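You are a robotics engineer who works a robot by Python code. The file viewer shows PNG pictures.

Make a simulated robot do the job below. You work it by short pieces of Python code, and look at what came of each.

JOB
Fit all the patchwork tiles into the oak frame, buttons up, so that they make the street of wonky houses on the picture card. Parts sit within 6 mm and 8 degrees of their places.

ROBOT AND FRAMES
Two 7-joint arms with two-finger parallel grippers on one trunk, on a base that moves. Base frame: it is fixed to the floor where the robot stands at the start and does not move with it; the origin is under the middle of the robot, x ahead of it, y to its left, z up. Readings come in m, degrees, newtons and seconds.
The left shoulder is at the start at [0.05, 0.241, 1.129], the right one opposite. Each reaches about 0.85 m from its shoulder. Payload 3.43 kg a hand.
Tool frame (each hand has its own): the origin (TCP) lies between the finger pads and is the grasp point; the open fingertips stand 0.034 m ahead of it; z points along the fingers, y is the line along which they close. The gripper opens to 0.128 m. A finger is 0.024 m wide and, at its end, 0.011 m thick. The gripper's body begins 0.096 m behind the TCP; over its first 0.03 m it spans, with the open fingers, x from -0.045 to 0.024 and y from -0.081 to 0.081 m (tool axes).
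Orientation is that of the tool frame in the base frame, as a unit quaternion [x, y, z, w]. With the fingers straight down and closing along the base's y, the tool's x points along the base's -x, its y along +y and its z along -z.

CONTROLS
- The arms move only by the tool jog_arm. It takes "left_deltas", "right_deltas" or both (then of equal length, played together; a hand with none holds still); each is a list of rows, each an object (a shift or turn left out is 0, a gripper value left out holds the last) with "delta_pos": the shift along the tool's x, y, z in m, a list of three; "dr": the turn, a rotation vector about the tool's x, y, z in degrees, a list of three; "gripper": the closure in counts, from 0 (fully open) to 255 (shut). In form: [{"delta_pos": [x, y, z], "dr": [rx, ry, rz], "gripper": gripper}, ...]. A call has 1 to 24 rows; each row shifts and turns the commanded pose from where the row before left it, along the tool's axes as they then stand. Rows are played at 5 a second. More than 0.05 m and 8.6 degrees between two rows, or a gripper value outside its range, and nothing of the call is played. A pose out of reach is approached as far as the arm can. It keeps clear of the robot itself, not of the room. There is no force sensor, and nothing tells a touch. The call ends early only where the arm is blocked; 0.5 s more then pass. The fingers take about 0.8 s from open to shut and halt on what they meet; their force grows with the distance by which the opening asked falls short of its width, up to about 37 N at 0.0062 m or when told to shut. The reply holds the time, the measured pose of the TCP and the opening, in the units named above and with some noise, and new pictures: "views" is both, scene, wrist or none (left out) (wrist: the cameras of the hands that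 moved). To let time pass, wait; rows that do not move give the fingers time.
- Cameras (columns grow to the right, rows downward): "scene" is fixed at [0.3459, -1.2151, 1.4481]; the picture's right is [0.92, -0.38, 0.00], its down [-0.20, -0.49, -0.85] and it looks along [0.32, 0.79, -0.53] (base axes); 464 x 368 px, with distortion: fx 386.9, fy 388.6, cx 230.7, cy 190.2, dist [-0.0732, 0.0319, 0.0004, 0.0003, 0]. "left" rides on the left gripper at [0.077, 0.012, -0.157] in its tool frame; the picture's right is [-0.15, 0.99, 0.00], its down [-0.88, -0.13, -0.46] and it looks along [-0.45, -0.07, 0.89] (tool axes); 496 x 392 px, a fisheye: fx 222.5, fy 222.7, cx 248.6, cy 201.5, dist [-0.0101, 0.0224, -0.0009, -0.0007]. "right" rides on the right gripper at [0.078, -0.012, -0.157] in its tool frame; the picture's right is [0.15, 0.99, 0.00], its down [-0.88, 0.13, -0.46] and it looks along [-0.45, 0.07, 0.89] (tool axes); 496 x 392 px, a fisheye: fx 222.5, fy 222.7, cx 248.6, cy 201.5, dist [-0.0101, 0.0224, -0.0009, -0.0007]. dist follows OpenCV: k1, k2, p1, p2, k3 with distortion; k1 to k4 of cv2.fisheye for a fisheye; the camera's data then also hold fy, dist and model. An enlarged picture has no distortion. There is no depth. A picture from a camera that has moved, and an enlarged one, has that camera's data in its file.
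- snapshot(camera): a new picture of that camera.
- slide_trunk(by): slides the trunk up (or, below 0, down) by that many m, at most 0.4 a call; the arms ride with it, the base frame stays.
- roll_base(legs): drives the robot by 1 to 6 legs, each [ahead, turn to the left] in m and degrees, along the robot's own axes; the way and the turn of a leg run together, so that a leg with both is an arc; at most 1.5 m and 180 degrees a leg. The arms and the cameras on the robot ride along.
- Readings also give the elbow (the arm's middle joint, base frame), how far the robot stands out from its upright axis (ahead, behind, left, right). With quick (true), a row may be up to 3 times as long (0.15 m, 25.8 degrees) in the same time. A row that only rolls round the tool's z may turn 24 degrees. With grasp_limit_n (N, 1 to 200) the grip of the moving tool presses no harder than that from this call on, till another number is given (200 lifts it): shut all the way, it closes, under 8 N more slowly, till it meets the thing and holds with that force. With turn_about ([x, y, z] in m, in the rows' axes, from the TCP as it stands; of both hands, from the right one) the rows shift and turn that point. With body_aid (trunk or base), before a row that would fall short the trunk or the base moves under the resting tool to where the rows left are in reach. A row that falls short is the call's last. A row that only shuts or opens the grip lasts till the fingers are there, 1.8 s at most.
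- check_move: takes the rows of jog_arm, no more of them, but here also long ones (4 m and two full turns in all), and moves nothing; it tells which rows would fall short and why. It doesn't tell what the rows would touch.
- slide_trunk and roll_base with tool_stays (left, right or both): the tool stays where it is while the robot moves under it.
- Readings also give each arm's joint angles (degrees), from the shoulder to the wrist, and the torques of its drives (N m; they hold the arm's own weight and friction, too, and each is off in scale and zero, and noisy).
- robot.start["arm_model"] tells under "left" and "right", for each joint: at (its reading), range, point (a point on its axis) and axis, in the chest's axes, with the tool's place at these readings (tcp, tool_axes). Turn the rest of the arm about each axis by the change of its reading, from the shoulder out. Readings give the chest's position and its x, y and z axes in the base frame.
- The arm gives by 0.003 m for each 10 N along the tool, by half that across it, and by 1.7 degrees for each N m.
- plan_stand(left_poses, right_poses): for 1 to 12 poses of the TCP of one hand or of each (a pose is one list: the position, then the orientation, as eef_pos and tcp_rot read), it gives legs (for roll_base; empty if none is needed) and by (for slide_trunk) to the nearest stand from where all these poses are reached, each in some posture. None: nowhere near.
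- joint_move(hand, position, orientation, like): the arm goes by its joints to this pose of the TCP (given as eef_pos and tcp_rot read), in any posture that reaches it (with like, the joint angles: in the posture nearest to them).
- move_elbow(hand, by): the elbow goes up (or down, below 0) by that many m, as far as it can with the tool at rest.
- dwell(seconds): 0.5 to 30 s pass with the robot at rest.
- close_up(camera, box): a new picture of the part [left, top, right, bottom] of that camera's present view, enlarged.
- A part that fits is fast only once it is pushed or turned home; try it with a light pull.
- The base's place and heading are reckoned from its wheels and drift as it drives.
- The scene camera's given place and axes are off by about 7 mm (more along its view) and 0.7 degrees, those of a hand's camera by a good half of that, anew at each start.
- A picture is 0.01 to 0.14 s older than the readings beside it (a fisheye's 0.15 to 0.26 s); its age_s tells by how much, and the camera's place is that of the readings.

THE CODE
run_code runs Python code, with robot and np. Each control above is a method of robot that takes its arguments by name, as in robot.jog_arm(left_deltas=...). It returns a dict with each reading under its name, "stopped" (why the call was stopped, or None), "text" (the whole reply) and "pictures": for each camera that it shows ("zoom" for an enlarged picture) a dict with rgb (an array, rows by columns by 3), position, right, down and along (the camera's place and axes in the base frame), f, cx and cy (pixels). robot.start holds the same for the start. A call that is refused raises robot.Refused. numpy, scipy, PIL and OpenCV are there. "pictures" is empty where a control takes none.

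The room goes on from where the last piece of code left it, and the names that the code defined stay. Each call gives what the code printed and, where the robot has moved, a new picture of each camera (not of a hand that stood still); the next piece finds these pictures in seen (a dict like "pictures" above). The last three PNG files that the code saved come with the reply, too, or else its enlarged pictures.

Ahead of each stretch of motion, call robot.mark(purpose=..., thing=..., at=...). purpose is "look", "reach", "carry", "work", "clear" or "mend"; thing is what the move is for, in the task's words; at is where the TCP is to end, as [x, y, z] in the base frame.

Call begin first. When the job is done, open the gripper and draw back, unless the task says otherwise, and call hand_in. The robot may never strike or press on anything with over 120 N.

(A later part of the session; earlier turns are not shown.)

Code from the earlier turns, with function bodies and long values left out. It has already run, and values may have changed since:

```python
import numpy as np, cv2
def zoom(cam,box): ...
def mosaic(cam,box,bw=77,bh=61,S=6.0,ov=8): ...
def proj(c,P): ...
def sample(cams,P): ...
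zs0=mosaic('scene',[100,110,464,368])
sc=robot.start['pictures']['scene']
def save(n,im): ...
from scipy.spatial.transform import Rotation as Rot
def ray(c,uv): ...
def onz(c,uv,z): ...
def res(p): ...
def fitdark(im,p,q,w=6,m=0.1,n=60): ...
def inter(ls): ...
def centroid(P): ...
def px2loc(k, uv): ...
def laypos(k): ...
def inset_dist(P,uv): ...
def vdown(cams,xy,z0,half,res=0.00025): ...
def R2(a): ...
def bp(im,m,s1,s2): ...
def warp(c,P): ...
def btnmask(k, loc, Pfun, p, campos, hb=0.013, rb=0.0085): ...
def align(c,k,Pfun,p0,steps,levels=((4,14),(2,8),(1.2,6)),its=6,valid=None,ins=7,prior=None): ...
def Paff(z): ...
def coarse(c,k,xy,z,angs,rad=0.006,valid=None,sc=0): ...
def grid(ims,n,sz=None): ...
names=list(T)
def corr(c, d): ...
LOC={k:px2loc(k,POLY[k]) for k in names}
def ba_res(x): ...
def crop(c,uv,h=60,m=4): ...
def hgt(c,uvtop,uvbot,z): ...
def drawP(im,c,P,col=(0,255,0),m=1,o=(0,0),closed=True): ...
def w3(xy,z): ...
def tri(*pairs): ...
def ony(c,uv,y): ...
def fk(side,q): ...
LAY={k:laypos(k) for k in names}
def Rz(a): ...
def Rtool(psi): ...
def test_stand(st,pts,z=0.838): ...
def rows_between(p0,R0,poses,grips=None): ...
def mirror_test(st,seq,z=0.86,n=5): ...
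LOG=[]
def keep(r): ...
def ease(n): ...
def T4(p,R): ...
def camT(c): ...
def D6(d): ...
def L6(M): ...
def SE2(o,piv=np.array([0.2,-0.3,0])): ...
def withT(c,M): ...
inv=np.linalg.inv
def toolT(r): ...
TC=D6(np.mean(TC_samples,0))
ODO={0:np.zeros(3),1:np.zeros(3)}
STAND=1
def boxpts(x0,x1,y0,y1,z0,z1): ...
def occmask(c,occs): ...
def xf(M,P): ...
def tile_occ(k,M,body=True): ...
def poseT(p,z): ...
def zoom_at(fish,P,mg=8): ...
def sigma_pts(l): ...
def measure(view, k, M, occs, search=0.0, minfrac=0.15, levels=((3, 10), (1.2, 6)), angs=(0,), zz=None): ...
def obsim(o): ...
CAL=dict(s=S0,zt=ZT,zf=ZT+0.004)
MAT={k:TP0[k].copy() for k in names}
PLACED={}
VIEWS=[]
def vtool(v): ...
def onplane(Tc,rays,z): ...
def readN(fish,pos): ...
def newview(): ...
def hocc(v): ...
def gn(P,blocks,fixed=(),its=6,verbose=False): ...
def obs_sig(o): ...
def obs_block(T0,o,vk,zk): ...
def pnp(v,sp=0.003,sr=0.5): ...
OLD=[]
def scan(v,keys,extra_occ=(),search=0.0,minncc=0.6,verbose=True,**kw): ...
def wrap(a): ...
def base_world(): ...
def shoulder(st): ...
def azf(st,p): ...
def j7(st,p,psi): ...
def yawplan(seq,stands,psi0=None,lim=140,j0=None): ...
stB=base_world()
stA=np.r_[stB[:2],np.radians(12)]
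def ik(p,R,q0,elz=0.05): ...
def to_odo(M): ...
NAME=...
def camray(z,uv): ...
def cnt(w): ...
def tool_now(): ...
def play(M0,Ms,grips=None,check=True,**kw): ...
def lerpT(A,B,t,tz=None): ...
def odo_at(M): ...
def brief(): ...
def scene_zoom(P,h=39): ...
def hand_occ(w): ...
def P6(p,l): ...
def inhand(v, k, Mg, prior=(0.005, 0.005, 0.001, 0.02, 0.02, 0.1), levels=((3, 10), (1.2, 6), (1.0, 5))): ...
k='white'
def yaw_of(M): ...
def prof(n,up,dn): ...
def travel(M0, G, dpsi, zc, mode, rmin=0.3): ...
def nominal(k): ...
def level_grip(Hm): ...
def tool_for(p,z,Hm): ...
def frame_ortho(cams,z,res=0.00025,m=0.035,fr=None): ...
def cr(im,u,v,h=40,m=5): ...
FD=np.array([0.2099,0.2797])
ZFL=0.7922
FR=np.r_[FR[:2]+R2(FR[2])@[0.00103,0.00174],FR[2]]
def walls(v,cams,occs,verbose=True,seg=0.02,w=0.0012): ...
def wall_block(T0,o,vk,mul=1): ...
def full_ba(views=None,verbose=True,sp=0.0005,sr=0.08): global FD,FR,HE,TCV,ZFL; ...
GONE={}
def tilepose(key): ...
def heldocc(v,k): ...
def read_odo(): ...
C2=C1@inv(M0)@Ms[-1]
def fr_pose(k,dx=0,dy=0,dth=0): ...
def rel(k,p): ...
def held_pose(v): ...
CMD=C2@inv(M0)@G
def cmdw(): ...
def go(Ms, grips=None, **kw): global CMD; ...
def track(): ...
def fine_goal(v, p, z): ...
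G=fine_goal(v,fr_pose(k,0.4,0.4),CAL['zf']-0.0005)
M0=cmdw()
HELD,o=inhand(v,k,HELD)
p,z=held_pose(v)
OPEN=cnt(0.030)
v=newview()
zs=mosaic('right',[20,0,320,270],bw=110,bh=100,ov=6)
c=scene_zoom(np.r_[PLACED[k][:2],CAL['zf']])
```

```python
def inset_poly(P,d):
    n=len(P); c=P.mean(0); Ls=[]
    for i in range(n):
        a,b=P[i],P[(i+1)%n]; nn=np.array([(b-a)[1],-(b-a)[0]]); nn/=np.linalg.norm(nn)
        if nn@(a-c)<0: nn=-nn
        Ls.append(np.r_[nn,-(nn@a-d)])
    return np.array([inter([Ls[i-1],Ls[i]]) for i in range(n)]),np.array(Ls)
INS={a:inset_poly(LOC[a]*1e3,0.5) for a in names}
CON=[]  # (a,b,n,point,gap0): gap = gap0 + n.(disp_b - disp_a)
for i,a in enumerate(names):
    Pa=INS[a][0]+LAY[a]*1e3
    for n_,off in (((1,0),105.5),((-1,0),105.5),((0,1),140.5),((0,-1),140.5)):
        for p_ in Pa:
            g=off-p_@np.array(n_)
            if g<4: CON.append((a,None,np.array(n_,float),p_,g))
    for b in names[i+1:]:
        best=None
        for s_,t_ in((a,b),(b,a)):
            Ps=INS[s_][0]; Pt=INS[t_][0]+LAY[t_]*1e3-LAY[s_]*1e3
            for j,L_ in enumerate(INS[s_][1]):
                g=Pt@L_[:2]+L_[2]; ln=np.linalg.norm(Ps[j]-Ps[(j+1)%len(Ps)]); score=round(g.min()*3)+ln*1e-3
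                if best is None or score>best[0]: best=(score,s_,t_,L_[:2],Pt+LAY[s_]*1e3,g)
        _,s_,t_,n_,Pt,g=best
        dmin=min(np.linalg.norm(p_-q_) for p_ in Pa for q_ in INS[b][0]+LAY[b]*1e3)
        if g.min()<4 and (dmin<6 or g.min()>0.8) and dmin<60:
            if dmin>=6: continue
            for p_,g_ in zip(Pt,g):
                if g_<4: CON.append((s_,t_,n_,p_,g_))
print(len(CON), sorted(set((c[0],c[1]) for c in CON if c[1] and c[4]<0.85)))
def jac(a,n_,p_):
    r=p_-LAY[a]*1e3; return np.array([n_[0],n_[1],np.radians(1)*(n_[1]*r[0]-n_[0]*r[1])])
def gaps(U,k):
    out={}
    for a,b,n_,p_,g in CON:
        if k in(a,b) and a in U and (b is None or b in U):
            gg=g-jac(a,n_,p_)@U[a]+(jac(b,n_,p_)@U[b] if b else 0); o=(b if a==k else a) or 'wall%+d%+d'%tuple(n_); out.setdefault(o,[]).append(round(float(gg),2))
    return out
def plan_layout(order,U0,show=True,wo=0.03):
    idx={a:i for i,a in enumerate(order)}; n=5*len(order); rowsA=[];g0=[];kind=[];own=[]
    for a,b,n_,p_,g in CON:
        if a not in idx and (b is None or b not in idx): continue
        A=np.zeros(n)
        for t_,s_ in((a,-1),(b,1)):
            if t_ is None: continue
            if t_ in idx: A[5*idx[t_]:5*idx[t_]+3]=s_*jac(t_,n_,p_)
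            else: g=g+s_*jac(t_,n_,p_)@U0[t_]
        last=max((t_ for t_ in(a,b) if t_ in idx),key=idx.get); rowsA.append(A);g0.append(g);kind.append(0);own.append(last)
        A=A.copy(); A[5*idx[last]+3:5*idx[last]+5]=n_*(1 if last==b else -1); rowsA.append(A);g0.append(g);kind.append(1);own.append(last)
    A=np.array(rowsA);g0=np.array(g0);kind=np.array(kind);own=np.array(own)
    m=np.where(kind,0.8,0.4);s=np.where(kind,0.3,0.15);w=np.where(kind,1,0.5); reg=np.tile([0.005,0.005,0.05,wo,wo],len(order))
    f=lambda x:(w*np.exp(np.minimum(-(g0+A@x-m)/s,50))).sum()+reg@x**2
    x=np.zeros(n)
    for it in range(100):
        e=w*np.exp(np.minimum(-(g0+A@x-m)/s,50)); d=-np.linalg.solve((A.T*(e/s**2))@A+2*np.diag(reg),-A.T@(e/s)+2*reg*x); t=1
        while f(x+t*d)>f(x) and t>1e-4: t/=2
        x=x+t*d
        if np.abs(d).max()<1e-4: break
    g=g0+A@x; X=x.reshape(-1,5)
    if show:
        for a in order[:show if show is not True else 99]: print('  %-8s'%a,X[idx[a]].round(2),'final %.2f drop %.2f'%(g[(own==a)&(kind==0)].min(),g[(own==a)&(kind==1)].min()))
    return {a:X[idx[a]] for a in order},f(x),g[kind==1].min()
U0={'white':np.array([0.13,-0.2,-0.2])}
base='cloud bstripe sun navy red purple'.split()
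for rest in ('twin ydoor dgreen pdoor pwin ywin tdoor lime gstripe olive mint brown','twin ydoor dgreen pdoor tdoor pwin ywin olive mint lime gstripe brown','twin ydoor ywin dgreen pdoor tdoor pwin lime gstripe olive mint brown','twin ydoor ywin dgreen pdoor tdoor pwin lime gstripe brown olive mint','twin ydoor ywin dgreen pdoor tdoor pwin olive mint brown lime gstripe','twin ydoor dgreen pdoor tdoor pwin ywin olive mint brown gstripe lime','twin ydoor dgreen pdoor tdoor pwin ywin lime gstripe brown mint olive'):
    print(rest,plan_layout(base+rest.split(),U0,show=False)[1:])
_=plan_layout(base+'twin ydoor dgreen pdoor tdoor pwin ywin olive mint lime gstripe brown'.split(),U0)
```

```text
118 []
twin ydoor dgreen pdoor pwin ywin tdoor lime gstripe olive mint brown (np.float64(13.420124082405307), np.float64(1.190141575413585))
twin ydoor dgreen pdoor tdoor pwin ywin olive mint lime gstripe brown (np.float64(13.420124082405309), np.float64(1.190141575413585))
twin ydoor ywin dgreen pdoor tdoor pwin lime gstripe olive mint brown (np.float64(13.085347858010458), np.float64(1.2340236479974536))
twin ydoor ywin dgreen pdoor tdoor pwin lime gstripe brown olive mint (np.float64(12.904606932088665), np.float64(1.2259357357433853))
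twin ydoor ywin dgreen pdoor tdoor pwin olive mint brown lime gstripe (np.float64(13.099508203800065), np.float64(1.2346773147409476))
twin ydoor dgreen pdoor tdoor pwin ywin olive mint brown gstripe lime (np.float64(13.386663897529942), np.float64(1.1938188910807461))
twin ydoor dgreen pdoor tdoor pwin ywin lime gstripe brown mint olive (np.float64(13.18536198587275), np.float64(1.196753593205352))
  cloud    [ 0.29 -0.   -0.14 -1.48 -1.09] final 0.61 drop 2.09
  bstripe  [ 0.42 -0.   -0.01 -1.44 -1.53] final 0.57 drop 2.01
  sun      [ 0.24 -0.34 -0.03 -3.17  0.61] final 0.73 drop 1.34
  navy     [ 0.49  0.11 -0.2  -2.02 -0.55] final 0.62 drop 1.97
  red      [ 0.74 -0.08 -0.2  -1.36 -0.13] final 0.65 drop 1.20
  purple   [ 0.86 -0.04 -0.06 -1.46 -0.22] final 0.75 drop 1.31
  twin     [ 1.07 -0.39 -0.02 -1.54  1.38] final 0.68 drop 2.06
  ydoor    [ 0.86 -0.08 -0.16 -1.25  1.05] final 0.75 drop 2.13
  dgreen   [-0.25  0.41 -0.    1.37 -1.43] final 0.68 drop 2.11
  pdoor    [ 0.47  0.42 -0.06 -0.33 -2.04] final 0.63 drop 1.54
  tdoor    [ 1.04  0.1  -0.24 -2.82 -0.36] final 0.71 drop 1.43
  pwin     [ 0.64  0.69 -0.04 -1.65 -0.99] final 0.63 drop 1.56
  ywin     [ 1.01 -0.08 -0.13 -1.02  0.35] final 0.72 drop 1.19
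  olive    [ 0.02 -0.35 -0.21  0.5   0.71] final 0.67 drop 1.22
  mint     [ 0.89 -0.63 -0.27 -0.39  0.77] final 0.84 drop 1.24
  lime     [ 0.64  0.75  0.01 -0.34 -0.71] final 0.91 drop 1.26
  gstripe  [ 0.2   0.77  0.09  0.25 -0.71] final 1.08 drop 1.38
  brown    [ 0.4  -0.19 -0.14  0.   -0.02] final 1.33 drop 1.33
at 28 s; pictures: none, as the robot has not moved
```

```python
seqB='cloud bstripe sun navy red purple twin ydoor ywin dgreen pdoor'.split(); seqA='tdoor pwin lime gstripe brown olive mint'.split()
ORDER=seqB+seqA; DEST={a:fr_pose(a)[:2] for a in names}; PSI=yaw_of(cmdw())
YP={y[0]:y[1:] for y in yawplan(ORDER,[stB]*len(seqB)+[stA]*len(seqA),psi0=PSI)}
for a in ORDER: print(a,np.round(YP[a]))
def zoom_at(fish,P,mg=8):
    scene=fish['model']=='radial'
    uv,d=proj(fish,P); a=uv.min(0)-mg*(0.4 if scene else 1);b=uv.max(0)+mg*(0.4 if scene else 1); c=(a+b)/2; h=np.maximum((b-a)/2,30)
    box=np.r_[np.maximum(c-h,0),np.minimum(c+h,[464,368] if scene else [496,392])]
    if box[2]-box[0]<20 or box[3]-box[1]<20: return None
    return zoom('scene' if scene else 'right',box)
NOLD=[0]
def rekey(k):
    NOLD[0]+=1; key=('old',k,NOLD[0]); GONE[key]=PLACED[k].copy()
    for w in OLD+VIEWS:
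        for o in w['obs']:
            if o['key']==('fr',k): o['key']=key
def obs_pose(T_,o,z):
    Q=onplane(T_,o['rays'],z); l=o['l']*CAL['s']; a=l-l.mean(0);b=Q-Q.mean(0)
    th=np.arctan2((a[:,0]*b[:,1]-a[:,1]*b[:,0]).sum(),(a*b).sum()); t=Q.mean(0)-R2(th)@l.mean(0)
    return np.r_[t,th],np.sqrt(((l@R2(th).T+t-Q)**2).mean())
SPREV={}
def scene_map(ks=None,minncc=0.85):
    S=OLD[0]; S['fish']=sc; out=[]
    for a in (ks or list(PLACED)):
        oo=[o for b,p2 in PLACED.items() if b!=a and np.linalg.norm(p2[:2]-PLACED[a][:2])<0.11 for o in tile_occ(b,poseT(p2,CAL['zf']),body=False)]
        o=measure(S,a,poseT(PLACED[a],CAL['zf']),oo,levels=((3,10),(1.2,6)) if a not in SPREV else ((2,8),(1.2,6)))
        if o is None or o['ncc']<minncc: print('  scene: no match',a,o and round(o['ncc'],2)); continue
        o['key']=('fr',a); o['mul']=1.5; p,rs=obs_pose(S['T'],o,CAL['zf']); out.append(o)
        ref=obs_pose(S['T'],SPREV[a],CAL['zf'])[0] if a in SPREV else PLACED[a]
        d=np.r_[R2(-FR[2])@(p[:2]-ref[:2])*1e3,np.degrees(wrap(p[2]-ref[2]))]; moved=np.hypot(d[0],d[1])>(0.1 if a in SPREV else 0.35) or abs(d[2])>(0.12 if a in SPREV else 0.35)
        if moved or a not in SPREV or rs>6e-5: print('  scene',a,'ncc %.2f'%o['ncc'],'change',d.round(2),'shape %.2f'%(rs*1e3),'MOVED' if moved else '')
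        if moved: rekey(a); PLACED[a]=PLACED[a]+np.r_[p[:2]-ref[:2],wrap(p[2]-ref[2])]
        if moved or a not in SPREV:
            S['obs']=[b for b in S['obs'] if b['key']!=o['key']]+[o]; SPREV[a]=o
    return out
def near_mat(v,skip,n=4):
    c=v['T'][:3,3]+v['T'][:3,2]*0.1; return [('mat',a) for a in sorted((a for a in ORDER if a!=skip and a not in PLACED),key=lambda a:np.linalg.norm(MAT[a][:2]-c[:2]))[:n]]
def reach(k,zc=0.868):
    global PSI
    psi=YP[k][0]; M0=cmdw(); G=T4(np.r_[MAT[k][:2],CAL['zt']+0.034+0.003],Rtool(np.radians(psi)))
    dpsi=psi-PSI; dpsi+=np.degrees(wrap(np.radians(psi-yaw_of(M0)-dpsi))); Ms=travel(M0,G,dpsi,zc,'reach')
    robot.mark(purpose='reach',thing=NAME[k],at=odo_at(G)); go(Ms); PSI=psi; print('reach',k,len(Ms),'rows'); brief(); track()
    v=newview(); VIEWS.pop(); ob=scan(v,[('mat',k)],search=0.005,verbose=False); pnp(v); scan(v,[('mat',k)]+near_mat(v,k,2),verbose=False); pnp(v)
    Hm=inv(vtool(v))@poseT(MAT[k],CAL['zt']); print('  button in tool',(Hm[:3,3]*1e3).round(1),[round(float(o['ncc']),2) for o in v['obs']])
    return abs(Hm[0,3])<0.004 and abs(Hm[1,3])<0.004 and 0.0355<Hm[2,3]<0.0405 and len(ob)>0,Hm
def grasp(k,Hm):
    global HELD
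    keep(robot.jog_arm(right_deltas=[{'gripper':255}])); w=LOG[-1]['right_width']; print('  width',w,'torques',LOG[-1]['right_joint torques'])
    v=newview(); scan(v,near_mat(v,k),verbose=False); pnp(v); Hg=inv(vtool(v))@poseT(MAT[k],CAL['zt']); Hg[1,3]=-0.0004
    HELD,o=inhand(v,k,Hg,prior=(0.005,0.005,0.0003,0.005,0.005,0.1)); 
    if not v['obs']: VIEWS.pop()
    scene_map(); full_ba(verbose=False)
    return 0.011<w<0.015,o
def U_now(): return {a:rel(a,p) for a,p in PLACED.items()}
def carry(k,zc=0.876):
    global PSI,PLAN
    PLAN=plan_layout([a for a in ORDER if a not in PLACED],U_now(),show=1)[0]; x=PLAN[k]
    M0=cmdw(); G=tool_for(fr_pose(k,x[0]+x[3],x[1]+x[4],x[2]),CAL['zf']+0.023,HELD)
    dpsi=YP[k][1]-PSI; dpsi+=np.degrees(wrap(np.radians(yaw_of(G)-yaw_of(M0)-dpsi))); Ms=travel(M0,G,dpsi,zc,'carry')
    robot.mark(purpose='carry',thing=NAME[k],at=odo_at(tool_for(fr_pose(k,*x[:3]),CAL['zf'],HELD))); go(Ms); PSI+=dpsi
    keep(robot.dwell(seconds=0.5)); print('carry',k,len(Ms),'rows'); brief(); track()
def look(k,nmax=7,wall=True,verbose=False,pic=True):
    global HELD
    v=newview(); HELD,o=inhand(v,k,HELD,prior=(0.005,0.005,0.0004,0.008,0.008,0.1),levels=((2,8),(1.0,5))); oc=tile_occ(k,vtool(v)@HELD)
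    c=v['T'][:3,3]+v['T'][:3,2]*0.1
    keys=[('fr',a) for a in sorted(PLACED,key=lambda a:np.linalg.norm(PLACED[a][:2]-c[:2]))]
    if len(keys)<5: keys+=near_mat(v,k,3)
    for key in keys:
        if len(v['obs'])>=nmax: break
        oc=tile_occ(k,vtool(v)@HELD)
        if scan(v,[key],oc,verbose=verbose,minncc=0.85,search=0.003 if not v['obs'] else 0): pnp(v,0.001,0.15)
    zs=None
    if wall or pic:
        f=withT(v['fish'],v['T']); uv=proj(f,xf(poseT(FR,ZFL),np.array([[x_,y_,0] for x_ in np.linspace(-.115,.115,5) for y_ in np.linspace(-.15,.15,5)])))[0]
        a=np.maximum(uv.min(0),[15,0]);b=np.minimum(uv.max(0),[480,275]); zs=mosaic('right',[*a,*b],bw=110,bh=100,ov=6)
    if wall and len(PLACED)<12: walls(v,zs,heldocc(v,k)+[o_ for a,p2 in PLACED.items() for o_ in [xf(poseT(p2,CAL['zf']),np.vstack([w3(LOC[a]+np.sign(LOC[a])*0.004,0.001),w3(LOC[a]+np.sign(LOC[a])*0.004,-0.011)]))]+tile_occ(a,poseT(p2,CAL['zf']),False)],verbose=verbose)
    full_ba(verbose=False); p,z=held_pose(v); u=rel(k,p)
    res_=[(o_['k'],round(float(np.linalg.norm((onplane(v['T'],o_['rays'],CAL['zf'] if o_['key'][0]!='mat' else CAL['zt'])-(o_['l']*CAL['s']@R2(tilepose(o_['key'])[2]).T+tilepose(o_['key'])[:2])).mean(0))*1e3),2)) for o_ in v['obs']]
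    print('  refs',res_,'walls',len(v.get('walls',[]))); print('  tile at',u.round(2),'z %.2f'%((z-CAL['zf'])*1e3),'gaps',{a:min(g) for a,g in gaps({**U_now(),k:u},k).items()},'torques',LOG[-1]['right_joint torques'])
    if pic: save('a.png',frame_ortho([withT(z_,v['T']) for z_ in zs],CAL['zf'],res=0.00035,m=0.025)[0])
    return v
k='cloud'; ok,Hm=reach(k)
if ok: ok,o=grasp(k,Hm); save('b.png',obsim(o))
print(ok,{a:u.round(2) for a,u in U_now().items()})
```

```text
cloud [   5. -171.  -96.    6.]
bstripe [-110. -109.   17.  -74.]
sun [ -25. -213.  -64.   15.]
navy [-110. -109.   48.  -45.]
red [ -10. -184.  -55.   11.]
purple [ -75. -176.   29.  -14.]
twin [ -70. -259.  -20.   64.]
ydoor [-170. -172.  115.   -5.]
ywin [-120. -235.    8.   67.]
dgreen [-210. -213.  139.   62.]
pdoor [-235. -138.  127.  -11.]
tdoor [-205.  -28.  131. -138.]
pwin [ -25. -204.  -55.   62.]
lime [-205.  -62.  104.  -75.]
gstripe [ -60. -156.  -18.   11.]
brown [-155. -149.   61.   -5.]
olive [-150.  -57.   62. -114.]
mint [ -55. -258.  -75.   95.]
reach cloud 19 rows
t 32.6 tcp [0.7256, 0.0684, 0.835] w 0.0298 q [92.6, 29.2, -106.4, 64.0, -81.0, 77.5, -92.4] elbow [0.7148, -0.228, 1.1338] chest z 1.125
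  read-cmd [ 0.62 -0.68 -0.32] [-0.06  0.18  0.11]
  button in tool [-0.   0.8 37.3] [0.95, 0.99, 0.99]
  width 0.0129 torques [16.92, 0.35, 5.48, -0.85, 0.01, -0.01, 0.0]
in hand cloud ncc 0.98 frac 0.51 pos [ 0.16 -0.42 36.52] tilt [0.09 0.03] moved [0.05 0.03 0.42] [ 0.01 -0.07  0.05] sd [0.   0.   0.01] [0.02 0.02 0.01]
  scene white ncc 0.94 change [ 0.02 -0.04  0.04] shape 0.03 
True {'white': array([ 0.15, -0.75, -0.53])}
at 34 s; pictures: scene, right, b.png
```

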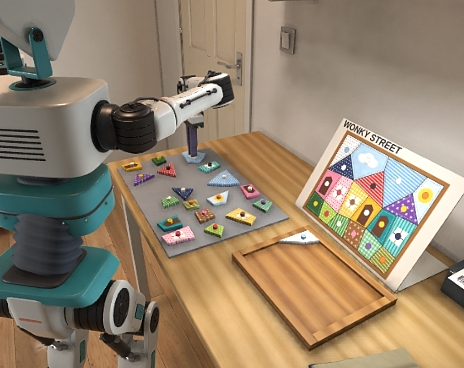

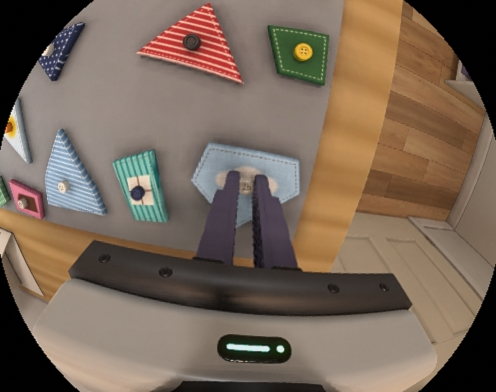

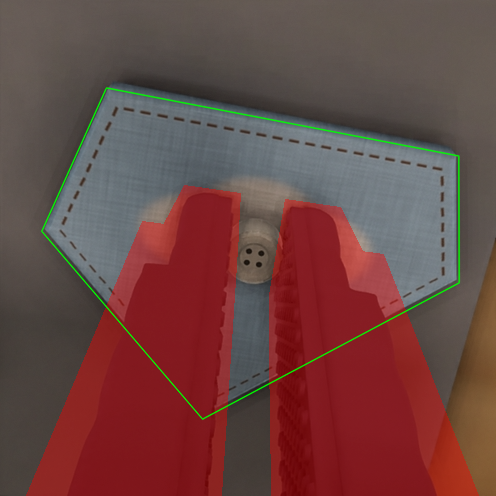

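```python
def carry(k,zc=0.876,U=None,extra=(0,0)):
    global PSI,PLAN
    PLAN=plan_layout([a for a in ORDER if a not in PLACED],U or U_now(),show=1)[0]; x=PLAN[k]; x[3:]+=extra
    M0=cmdw(); G=tool_for(fr_pose(k,x[0]+x[3],x[1]+x[4],x[2]),CAL['zf']+0.023,HELD)
    dpsi=YP[k][1]-PSI; dpsi+=np.degrees(wrap(np.radians(yaw_of(G)-yaw_of(M0)-dpsi))); Ms=travel(M0,G,dpsi,zc,'carry')
    robot.mark(purpose='carry',thing=NAME[k],at=odo_at(tool_for(fr_pose(k,*x[:3]),CAL['zf'],HELD))); go(Ms); PSI+=dpsi
    keep(robot.dwell(seconds=0.5)); print('carry',k,len(Ms),'rows'); brief(); track()
carry(k,U={'white':np.array([0.15,-0.15,-0.2])},extra=(0,-0.5)); v=look(k,verbose=True)
```

```text
cloud    [ 0.28  0.05 -0.13 -1.47 -1.09] final 0.63 drop 2.10
carry cloud 24 rows
t 39.9 tcp [0.8454, -0.6053, 0.8597] w 0.0129 q [104.4, 133.9, -96.4, 94.0, -99.7, 94.5, 10.3] elbow [0.5548, -0.6815, 1.0734] chest z 1.1262
  read-cmd [-0.09 -0.45 -2.01] [ 0.07 -0.23  0.22]
in hand cloud ncc 0.98 frac 0.51 pos [ 0.12 -0.46 36.53] tilt [ 0.1  -0.14] moved [-0.04  0.04 -0.01] [-0.18 -0.   -0.03] sd [0.   0.   0.01] [0.02 0.02 0.01]
   ('fr', 'white') ncc 0.98 frac 0.86 [0.27 0.87] -0.03 [0.    0.002 0.   ]
   ('mat', 'mint') ncc 0.98 frac 0.75 [0.26 0.3 ] 0.03 [-0.003  0.002 -0.   ]
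   ('mat', 'ywin') ncc 0.98 frac 0.83 [-0.03 -0.14] 0.02 [ 0.002  0.003 -0.   ]
  wall 0 1 s [0.3  0.35 0.4  0.4  0.4  0.4  0.4  0.4  0.4 ]
  wall 1 1 j [0.25 0.25]
  wall 1 -1 j [-0.3 -0.4 -0.3 -0.3 -0.3 -0.4 -0.4]
  refs [('white', 0.03), ('mint', 0.05), ('ywin', 0.04)] walls 3
  tile at [-1.64 -2.66 -0.02] z 21.21 gaps {'white': 2.9, 'wall+1+0': 2.62} torques [-3.74, -3.23, 6.38, 1.1, -0.02, 0.02, -0.05]
at 40 s; pictures: scene, right, a.png
```

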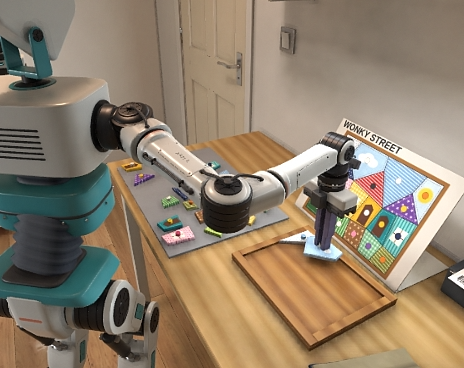

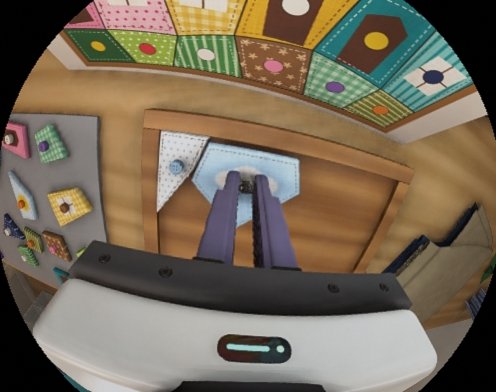

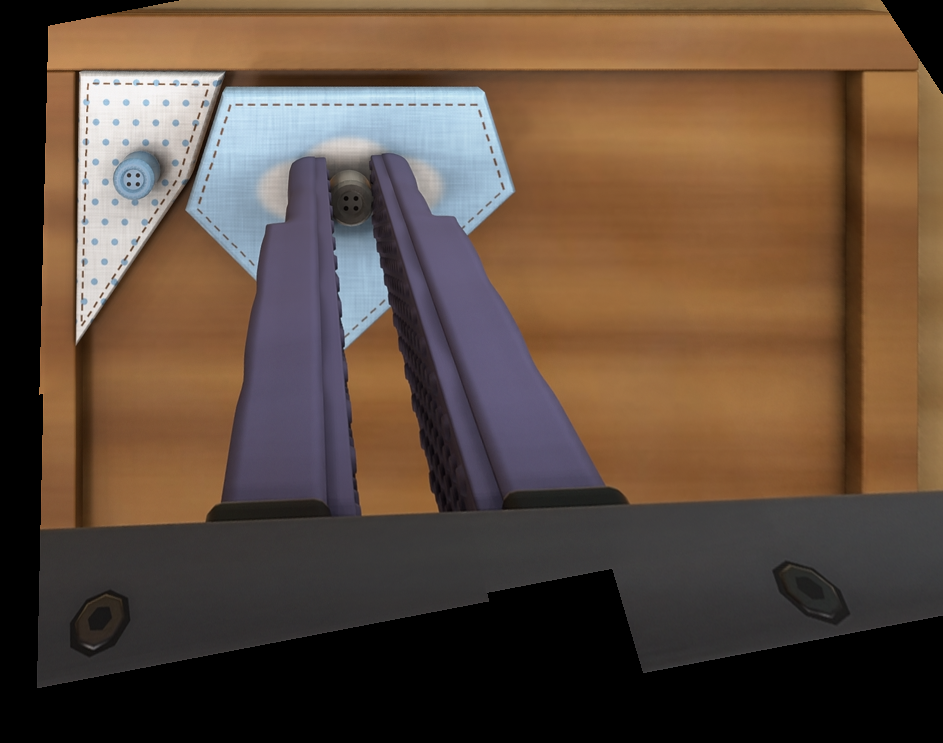

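```python
HIST=[]
def lower(k,v,x=None,zend=0.0,wz=0.5):
    x=PLAN[k] if x is None else x; M0=cmdw(); q,zq=held_pose(v); zc=(M0@HELD)[2,3]; dz=wz*(zq-zc)
    D=lambda z:fine_goal(v,fr_pose(k,x[0]+x[3],x[1]+x[4],x[2]),CAL['zf']+z+dz); Fi=fine_goal(v,fr_pose(k,*x[:3]),CAL['zf']+zend+dz)
    h=zq-CAL['zf']
    Ms=[lerpT(M0,D(h-0.003),0.8,1),D(0.0145),D(0.0105),D(0.0065),D(0.003),lerpT(D(0.003),Fi,0.5,0.4),lerpT(D(0.003),Fi,1,0.75),Fi]
    go(Ms); keep(robot.dwell(seconds=0.5)); print('lower',k,'aim',np.round(x[:3],2)); track()
lower(k,v); v=look(k)
```

```text
lower cloud aim [ 0.28  0.05 -0.13]
  read-cmd [ 0.47 -0.63  0.02] [-0.12 -0.29 -0.16]
in hand cloud ncc 0.98 frac 0.51 pos [ 0.06 -0.19 36.65] tilt [ 0.09 -0.16] moved [-0.05 -0.28 -0.12] [-0.02 -0.01  0.02] sd [0.   0.   0.01] [0.02 0.02 0.01]
  refs [('white', 0.1), ('mint', 0.02), ('ywin', 0.07)] walls 2
  tile at [ 0.08 -0.41 -0.54] z 0.77 gaps {'white': 0.51, 'wall+1+0': 0.54} torques [-3.67, -3.58, 6.4, 0.99, -0.01, -0.02, -0.02]
at 42 s; pictures: scene, right, a.png
```

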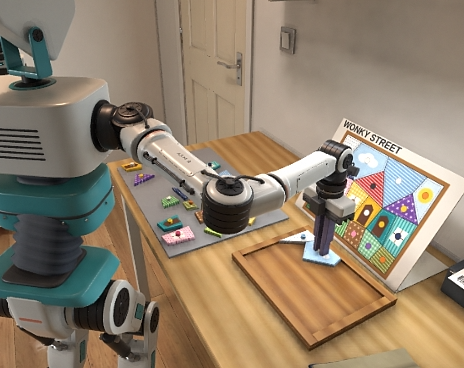

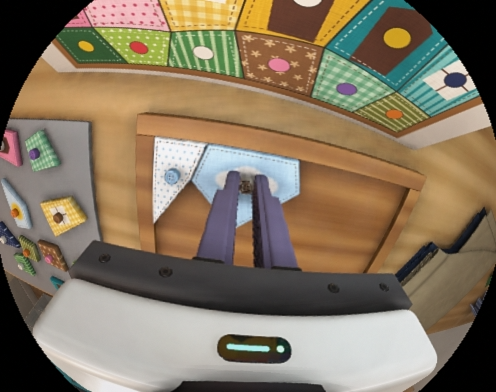

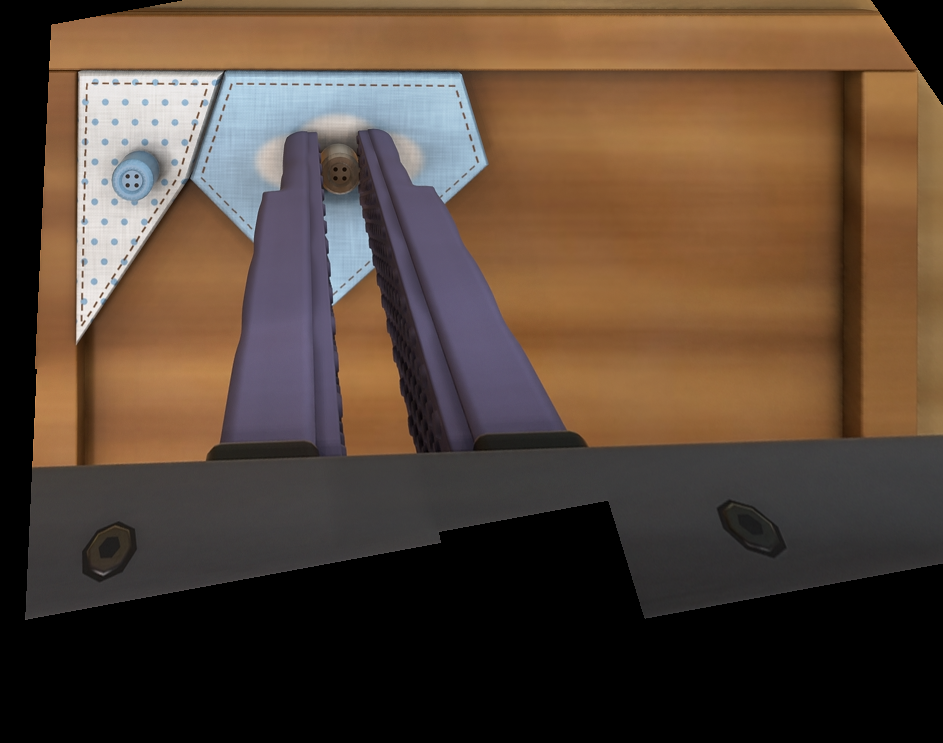

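```python
def detail(v,fxy,half=0.02,z=None,res=0.00005,cam=None):
    z=CAL['zf'] if z is None else z
    c=FR[:2]+R2(FR[2])@np.array(fxy); f=withT(v['fish'],v['T']); zz=withT(zoom_at(f,w3(c+np.array([[1,1],[1,-1],[-1,1],[-1,-1]])*half@R2(FR[2]).T,z),3),v['T'])
    xs=np.arange(half,-half,-res); Y,X=np.meshgrid(xs,xs); return sample([zz],w3(np.stack([X,Y],-1)@R2(FR[2]).T+c,z)),zz
def overlay(im,v,fxy,polys,half=0.02,res=0.00005,z=None):
    z=CAL['zf'] if z is None else z; C=v['T'][:3,3]
    for P,col in polys:
        Q=C[:2]+(P[:,:2]-C[:2])*((z-C[2])/(P[:,2]-C[2]))[:,None]; q=(Q-FR[:2])@R2(FR[2])-fxy
        cv2.polylines(im,[(np.stack([half-q[:,1],half-q[:,0]],-1)/res*16).astype(np.int32)],True,col,1,cv2.LINE_AA,4)
    return im
Mw=poseT(PLACED['white'],CAL['zf']); Mc=vtool(v)@HELD
pol=[(xf(Mw,w3(INS['white'][0]*1e-3*CAL['s'],-0.001)),(255,0,0)),(xf(Mc,w3(INS['cloud'][0]*1e-3*CAL['s'],-0.001)),(0,255,0)),(xf(poseT(FR,ZFL+0.006),boxpts(-FD[0]/2,FD[0]/2,-FD[1]/2,FD[1]/2,0,0)[[0,2,6,4]]),(0,0,255))]
a_,_=detail(v,(0.09,0.09)); b_,_=detail(v,(0.09,0.015))
save('a.png',np.hstack([a_,b_])); save('b.png',np.hstack([overlay(a_.copy(),v,(0.09,0.09),pol),overlay(b_.copy(),v,(0.09,0.015),pol)]))
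print(R2(-FR[2])@(v['T'][:2,3]-FR[:2]))
```

```text
[0.15037922 0.05881086]
at 42 s; pictures: a.png, b.png
```

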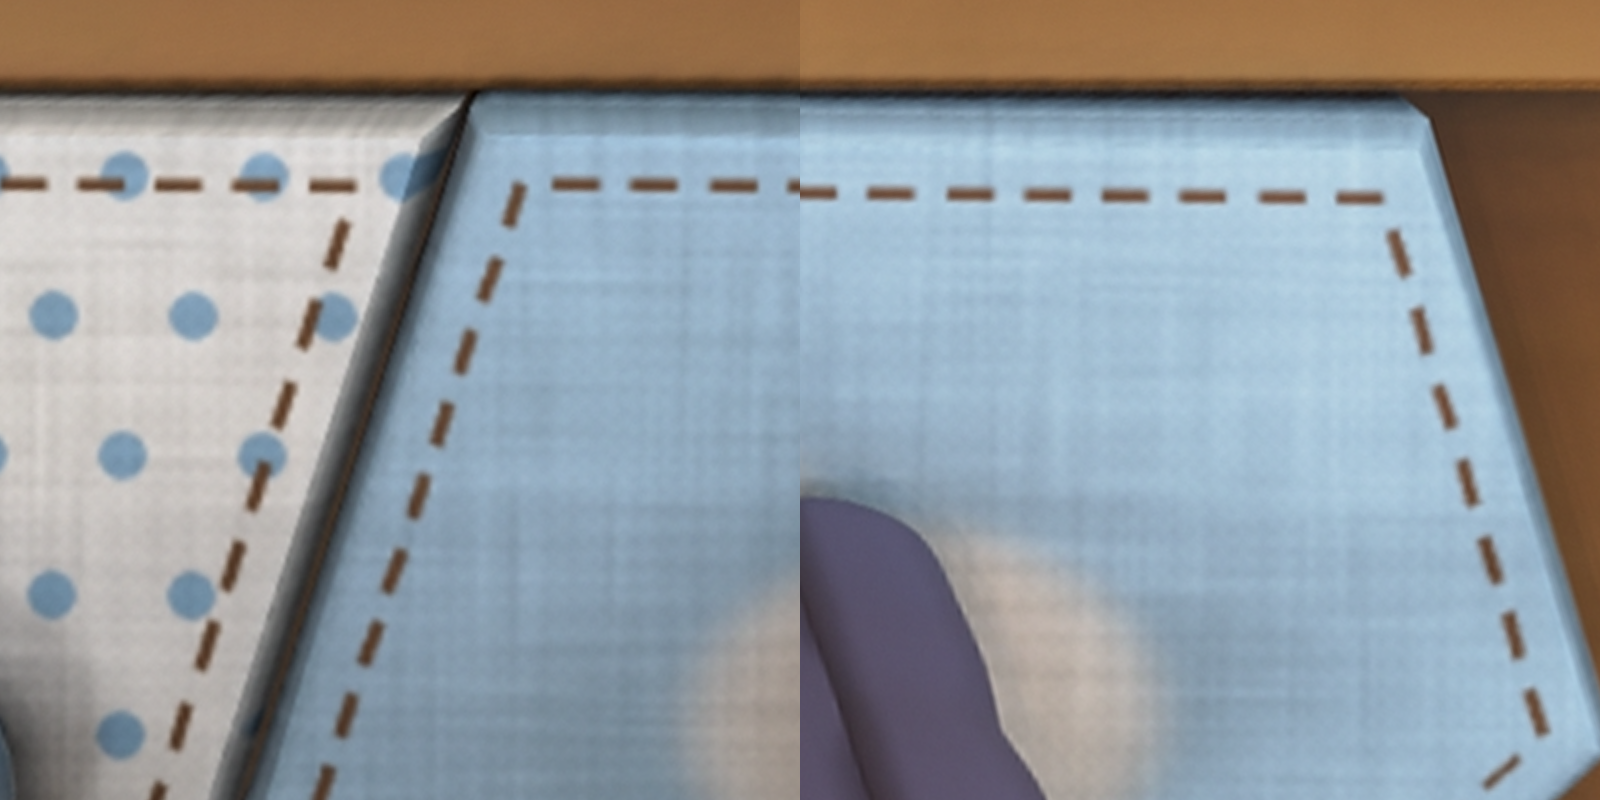

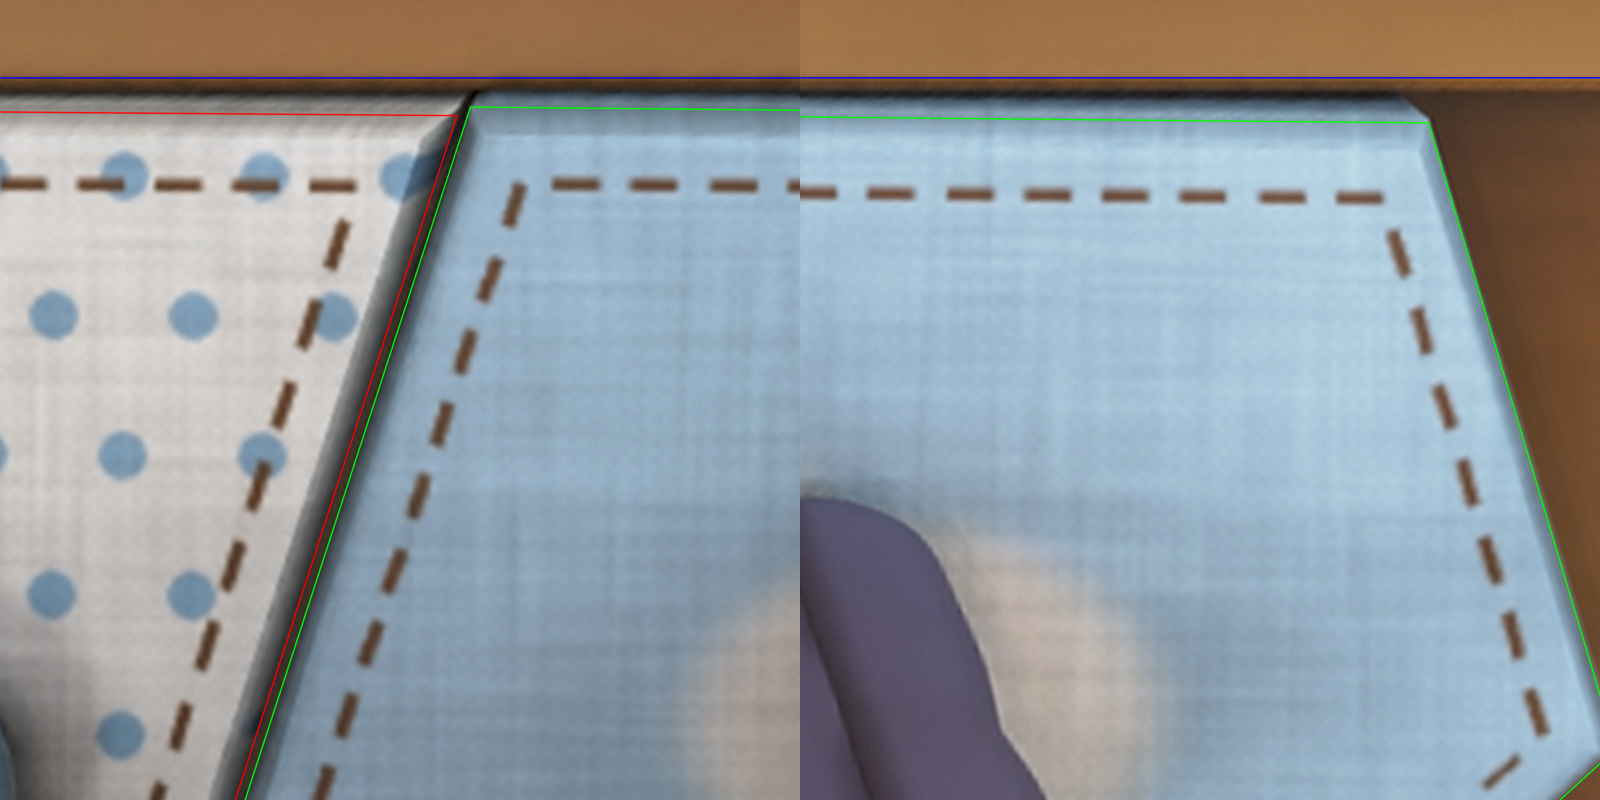

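```python
print(FR,FD)
for w in VIEWS[-2:]: w['walls']=[o for o in w['walls'] if o['h']==0]
_walls=walls
def walls(v,*a,**kw):
    _walls(v,*a,**kw); v['walls']=[o for o in v['walls'] if o['h']==0]
full_ba(); p,z=held_pose(v); u=rel(k,p); print(u.round(2),(z-CAL['zf'])*1e3,U_now(),gaps({**U_now(),k:u},k))
Mw=poseT(PLACED['white'],CAL['zf']); Mc=vtool(v)@HELD
pol=[(xf(Mw,w3(INS['white'][0]*1e-3*CAL['s'],-0.001)),(255,0,0)),(xf(Mc,w3(INS['cloud'][0]*1e-3*CAL['s'],-0.001)),(0,255,0)),(xf(poseT(FR,ZFL+0.006),boxpts(-FD[0]/2,FD[0]/2,-FD[1]/2,FD[1]/2,0,0)[[0,2,6,4]]),(0,0,255))]
a_,_=detail(v,(0.09,0.125)); b_,_=detail(v,(0.09,0.015))
save('b.png',np.hstack([overlay(a_.copy(),v,(0.09,0.125),pol),overlay(b_.copy(),v,(0.09,0.015),pol)]))
_=plan_layout([a for a in ORDER if a not in PLACED and a!=k],{**U_now(),k:u})
```

```text
[ 0.77856653 -0.64819438  0.11476408] [0.2103114  0.28016364]
HE [ 2.27 -1.3   2.95] [ 0.14  0.08 -0.02] {'s': 0.9968, 'zt': 0.798, 'zf': 0.8019} floor 0.7918 odo [-0.005   0.0007  0.0138]
FR [ 0.7785 -0.6482] 6.58 margin/side [0.45 0.5 ] +- [0.08 0.1 ]
obs rms 0.42 [(1.8, (('v', 11), 'FR')), (1.5, (('v', 12), ('mat', 'ywin'))), (1.1, (('v', 6), 'FR'))]
  view 7 3 [ 0.47  0.12 -0.24] [-0.03  0.01 -0.01]
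  view 8 3 [ 0.3   0.24 -0.25] [-0.08  0.02 -0.  ]
  view 9 3 [-0.76  0.44  0.26] [0.26 0.02 0.11]
[ 0.07 -0.46 -0.55] 0.7576143522559642 {'white': array([ 0.13782305, -0.70129063, -0.45166118])} {'white': [0.63, 0.56], 'wall+1+0': [0.54, 1.35]}
  bstripe  [ 0.43 -0.2  -0.06 -1.44 -1.68] final 0.52 drop 1.94
  sun      [ 0.23 -0.36 -0.05 -3.77  0.57] final 0.71 drop 1.28
  navy     [ 0.45 -0.2  -0.42 -2.03 -0.49] final 0.57 drop 1.97
  red      [ 0.47 -0.45 -0.42 -1.48 -0.13] final 0.56 drop 1.26
  purple   [ 0.79 -0.14 -0.09 -1.51 -0.16] final 0.72 drop 1.33
  twin     [ 1.02 -0.39 -0.05 -1.55  1.38] final 0.66 drop 2.04
  ydoor    [ 0.58 -0.15 -0.32 -1.29  1.1 ] final 0.67 drop 2.07
  ywin     [ 0.88 -0.39 -0.39 -1.29  0.8 ] final 0.66 drop 1.26
  dgreen   [-0.26  0.42  0.    1.37 -1.44] final 0.66 drop 2.10
  pdoor    [ 0.39  0.3  -0.2  -0.25 -1.98] final 0.68 drop 1.53
  tdoor    [ 1.01  0.   -0.34 -3.11 -0.32] final 0.71 drop 1.37
  pwin     [ 0.58  0.17 -0.22 -1.75 -0.34] final 0.59 drop 1.35
  lime     [ 0.57  0.72 -0.1  -0.29 -0.71] final 0.91 drop 1.20
  gstripe  [ 0.2   0.53  0.03  0.16 -0.52] final 1.06 drop 1.26
  brown    [ 0.01  0.44 -0.17  0.36 -1.82] final 0.73 drop 1.28
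  olive    [ 0.03 -0.34 -0.22  0.46  0.67] final 0.67 drop 1.20
  mint     [ 0.47  0.03 -0.3   0.04  0.01] final 1.33 drop 1.31
at 42 s; pictures: b.png
```

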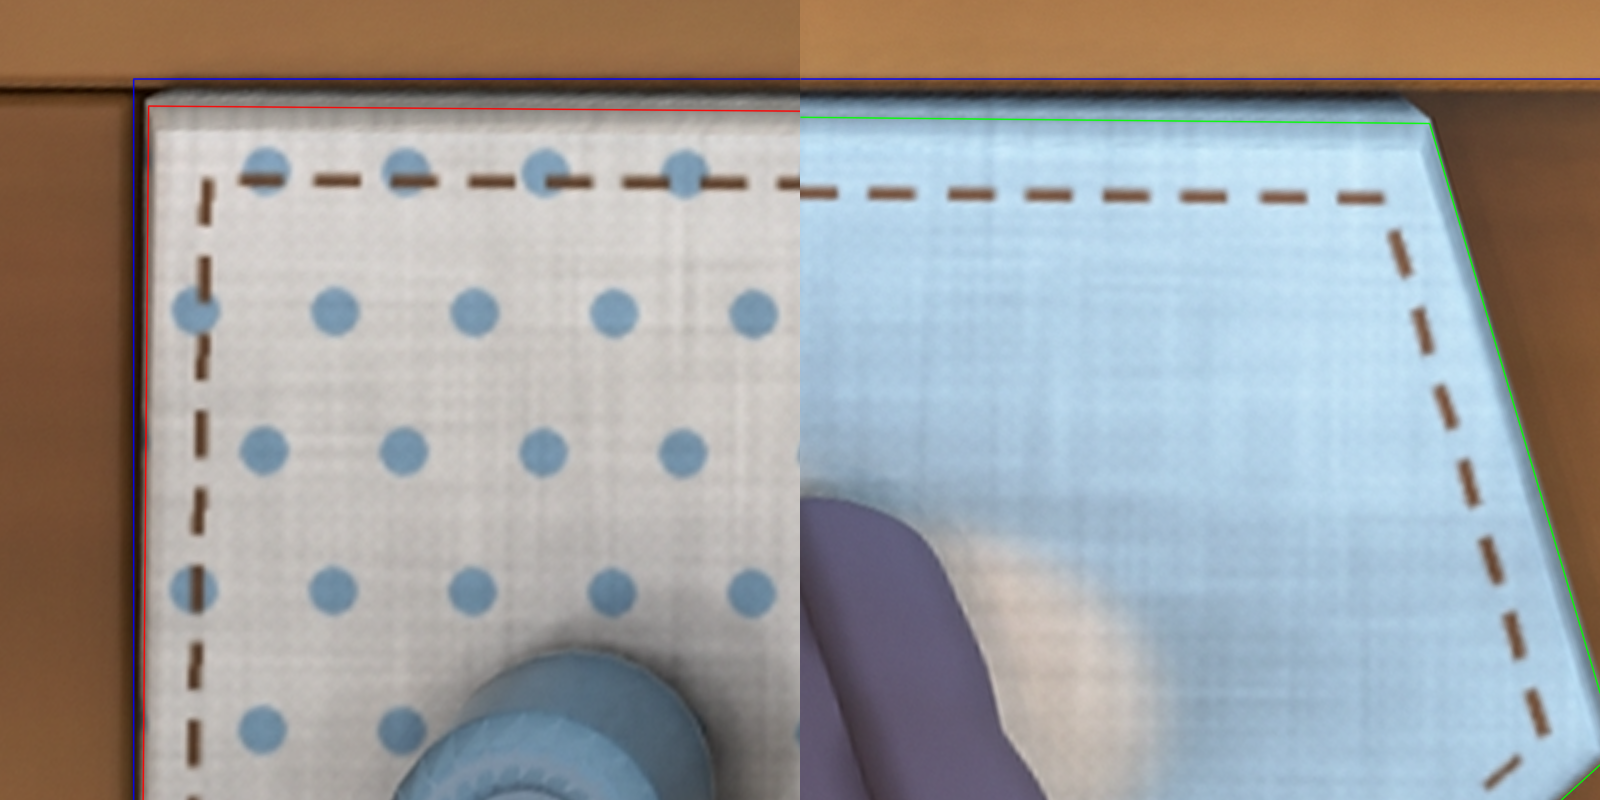

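```python
S=OLD[0]; o=measure(S,'white',poseT(PLACED['white'],CAL['zf']),[]); p1=obs_pose(S['T'],o,CAL['zf'])[0]; p0_=obs_pose(S['T'],SPREV['white'],CAL['zf'])[0]
print(o['ncc'],rel('white',p1).round(2),rel('white',p0_).round(2))
zsn=mosaic('scene',[225,220,405,355]); tmp=dict(S); _walls(tmp,zsn,[]); print('before'); tmp=dict(S); _walls(tmp,zs0,[])
oc=[xf(vtool(v),b) for b in hand_occ(0.013)]
o2=measure(S,'cloud',poseT(held_pose(v)[0],CAL['zf']),oc); print(o2['ncc'],rel('cloud',obs_pose(S['T'],o2,CAL['zf'])[0]).round(2))
save('a.png',frame_ortho([withT(z_,S['T']) for z_ in zsn],CAL['zf'],res=0.0003,m=0.025)[0])
```

```text
0.83903587 [ 0.28  0.   -0.21] [ 0.14 -0.74 -0.47]
  wall 0 1 j [-0.05 -0.05 -0.   -0.   -0.05  0.1  -0.05  0.25 -0.4  -0.2   0.25 -0.7 ]
  wall 0 -1 s [-0.05 -0.   -0.    0.05  0.1   0.05  0.1   0.05  0.1   0.1   0.1   0.05]
  wall 1 1 j [-0.3  -0.05  0.05 -0.15 -0.15 -0.   -0.05 -0.4 ]
  wall 1 -1 s [-0.1  -0.05  0.05 -0.   -0.   -0.05 -0.05 -0.05 -0.05]
before
  wall 0 1 j [-0.   -0.   -0.   -0.   -0.05 -0.15 -0.15 -0.15 -0.15 -0.1  -0.1  -0.05]
  wall 0 -1 s [ 0.05  0.05  0.05  0.1   0.1   0.1   0.05 -0.    0.05  0.05  0.1   0.05]
  wall 1 1 j [-0.25 -0.1   0.05 -0.2  -0.2  -0.05 -0.1  -0.1   0.05]
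  wall 1 -1 s [-0.15 -0.1  -0.05 -0.05 -0.05 -0.   -0.   -0.05 -0.  ]
0.9491325 [ 0.68  0.52 -0.48]
at 42 s; pictures: a.png
```

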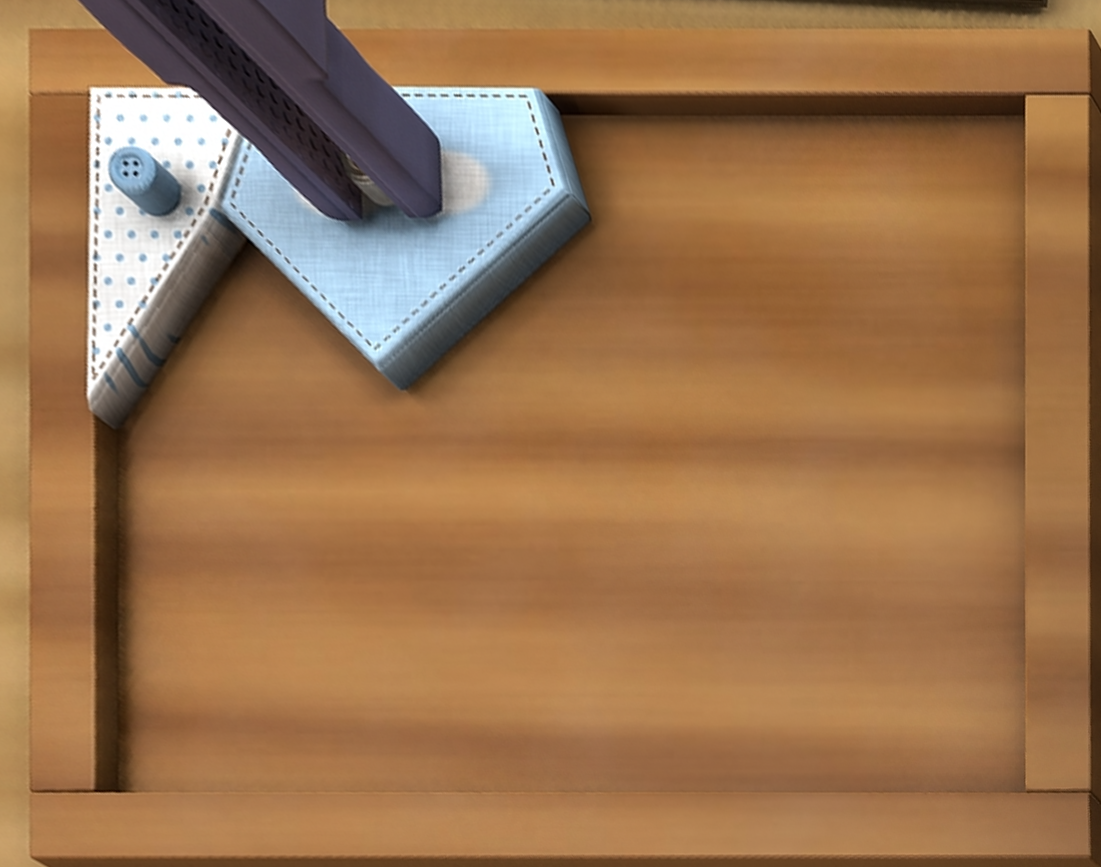

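```python
def scene_map(ks=None,minncc=0.85,occ=(),keepv=None):
    S=OLD[0]; S['fish']=sc; out=[]
    for a in (ks if ks is not None else list(PLACED)):
        oo=list(occ)+[o for b,p2 in PLACED.items() if b!=a and np.linalg.norm(p2[:2]-PLACED[a][:2])<0.11 for o in tile_occ(b,poseT(p2,CAL['zf']),body=False)]
        o=measure(S,a,poseT(PLACED[a],CAL['zf']),oo,levels=((3,10),(1.2,6)),minfrac=0.3)
        if o is None or o['ncc']<minncc: print('  scene: no match',a,o and round(float(o['ncc']),2)); continue
        o['key']=('fr',a); o['mul']=1.5; p,rs=obs_pose(S['T'],o,CAL['zf']); out.append(o)
        ref=obs_pose(S['T'],SPREV[a],CAL['zf'])[0] if a in SPREV else PLACED[a]
        d=np.r_[R2(-FR[2])@(p[:2]-ref[:2])*1e3,np.degrees(wrap(p[2]-ref[2]))]; moved=np.hypot(d[0],d[1])>(0.12 if a in SPREV else 0.3) or abs(d[2])>(0.2 if a in SPREV else 0.35)
        if moved or a not in SPREV or rs>8e-5: print('  scene',a,'ncc %.2f'%o['ncc'],'change',d.round(2),'shape %.2f'%(rs*1e3),'MOVED' if moved else '')
        if moved:
            kept=[b for b in keepv['obs'] if b['key']==('fr',a)] if keepv else []
            rekey(a); PLACED[a]=PLACED[a]+np.r_[p[:2]-ref[:2],wrap(p[2]-ref[2])]
            for b in kept: b['key']=('fr',a)
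        if moved or a not in SPREV or o['frac']>SPREV[a]['frac']+0.1:
            S['obs']=[b for b in S['obs'] if b['key']!=o['key']]+[o]; SPREV[a]=o
    return out
scene_map(['white'],occ=heldocc(v,k),keepv=v); full_ba()
p,z=held_pose(v); u=rel(k,p); print(u.round(2),(z-CAL['zf'])*1e3,U_now(),gaps({**U_now(),k:u},k))
```

```text
scene white ncc 0.96 change [0.15 0.74 0.27] shape 0.04 MOVED
HE [ 2.15 -1.33  2.91] [ 0.13  0.09 -0.01] {'s': 0.9968, 'zt': 0.798, 'zf': 0.8019} floor 0.7918 odo [-0.005   0.0006  0.014 ]
FR [ 0.7785 -0.6483] 6.59 margin/side [0.46 0.51] +- [0.08 0.1 ]
obs rms 0.41 [(1.5, (('v', 11), 'FR')), (1.1, (('v', 6), 'FR')), (0.9, (('v', 0), ('mat', 'cloud')))]
  view 7 3 [ 0.39  0.12 -0.25] [-0.02  0.01  0.  ]
  view 8 3 [ 0.19  0.54 -0.22] [-0.05  0.02  0.02]
  view 9 3 [-0.56 -0.08  0.18] [ 0.15 -0.03  0.01]
[ 0.32  0.13 -0.45] 0.8414882564453663 {'white': array([ 0.2956361 ,  0.00935063, -0.23672377])} {'white': [0.84, 0.7], 'wall+1+0': [0.37, 1.02]}
at 42 s; pictures: 449_zoom.png
```

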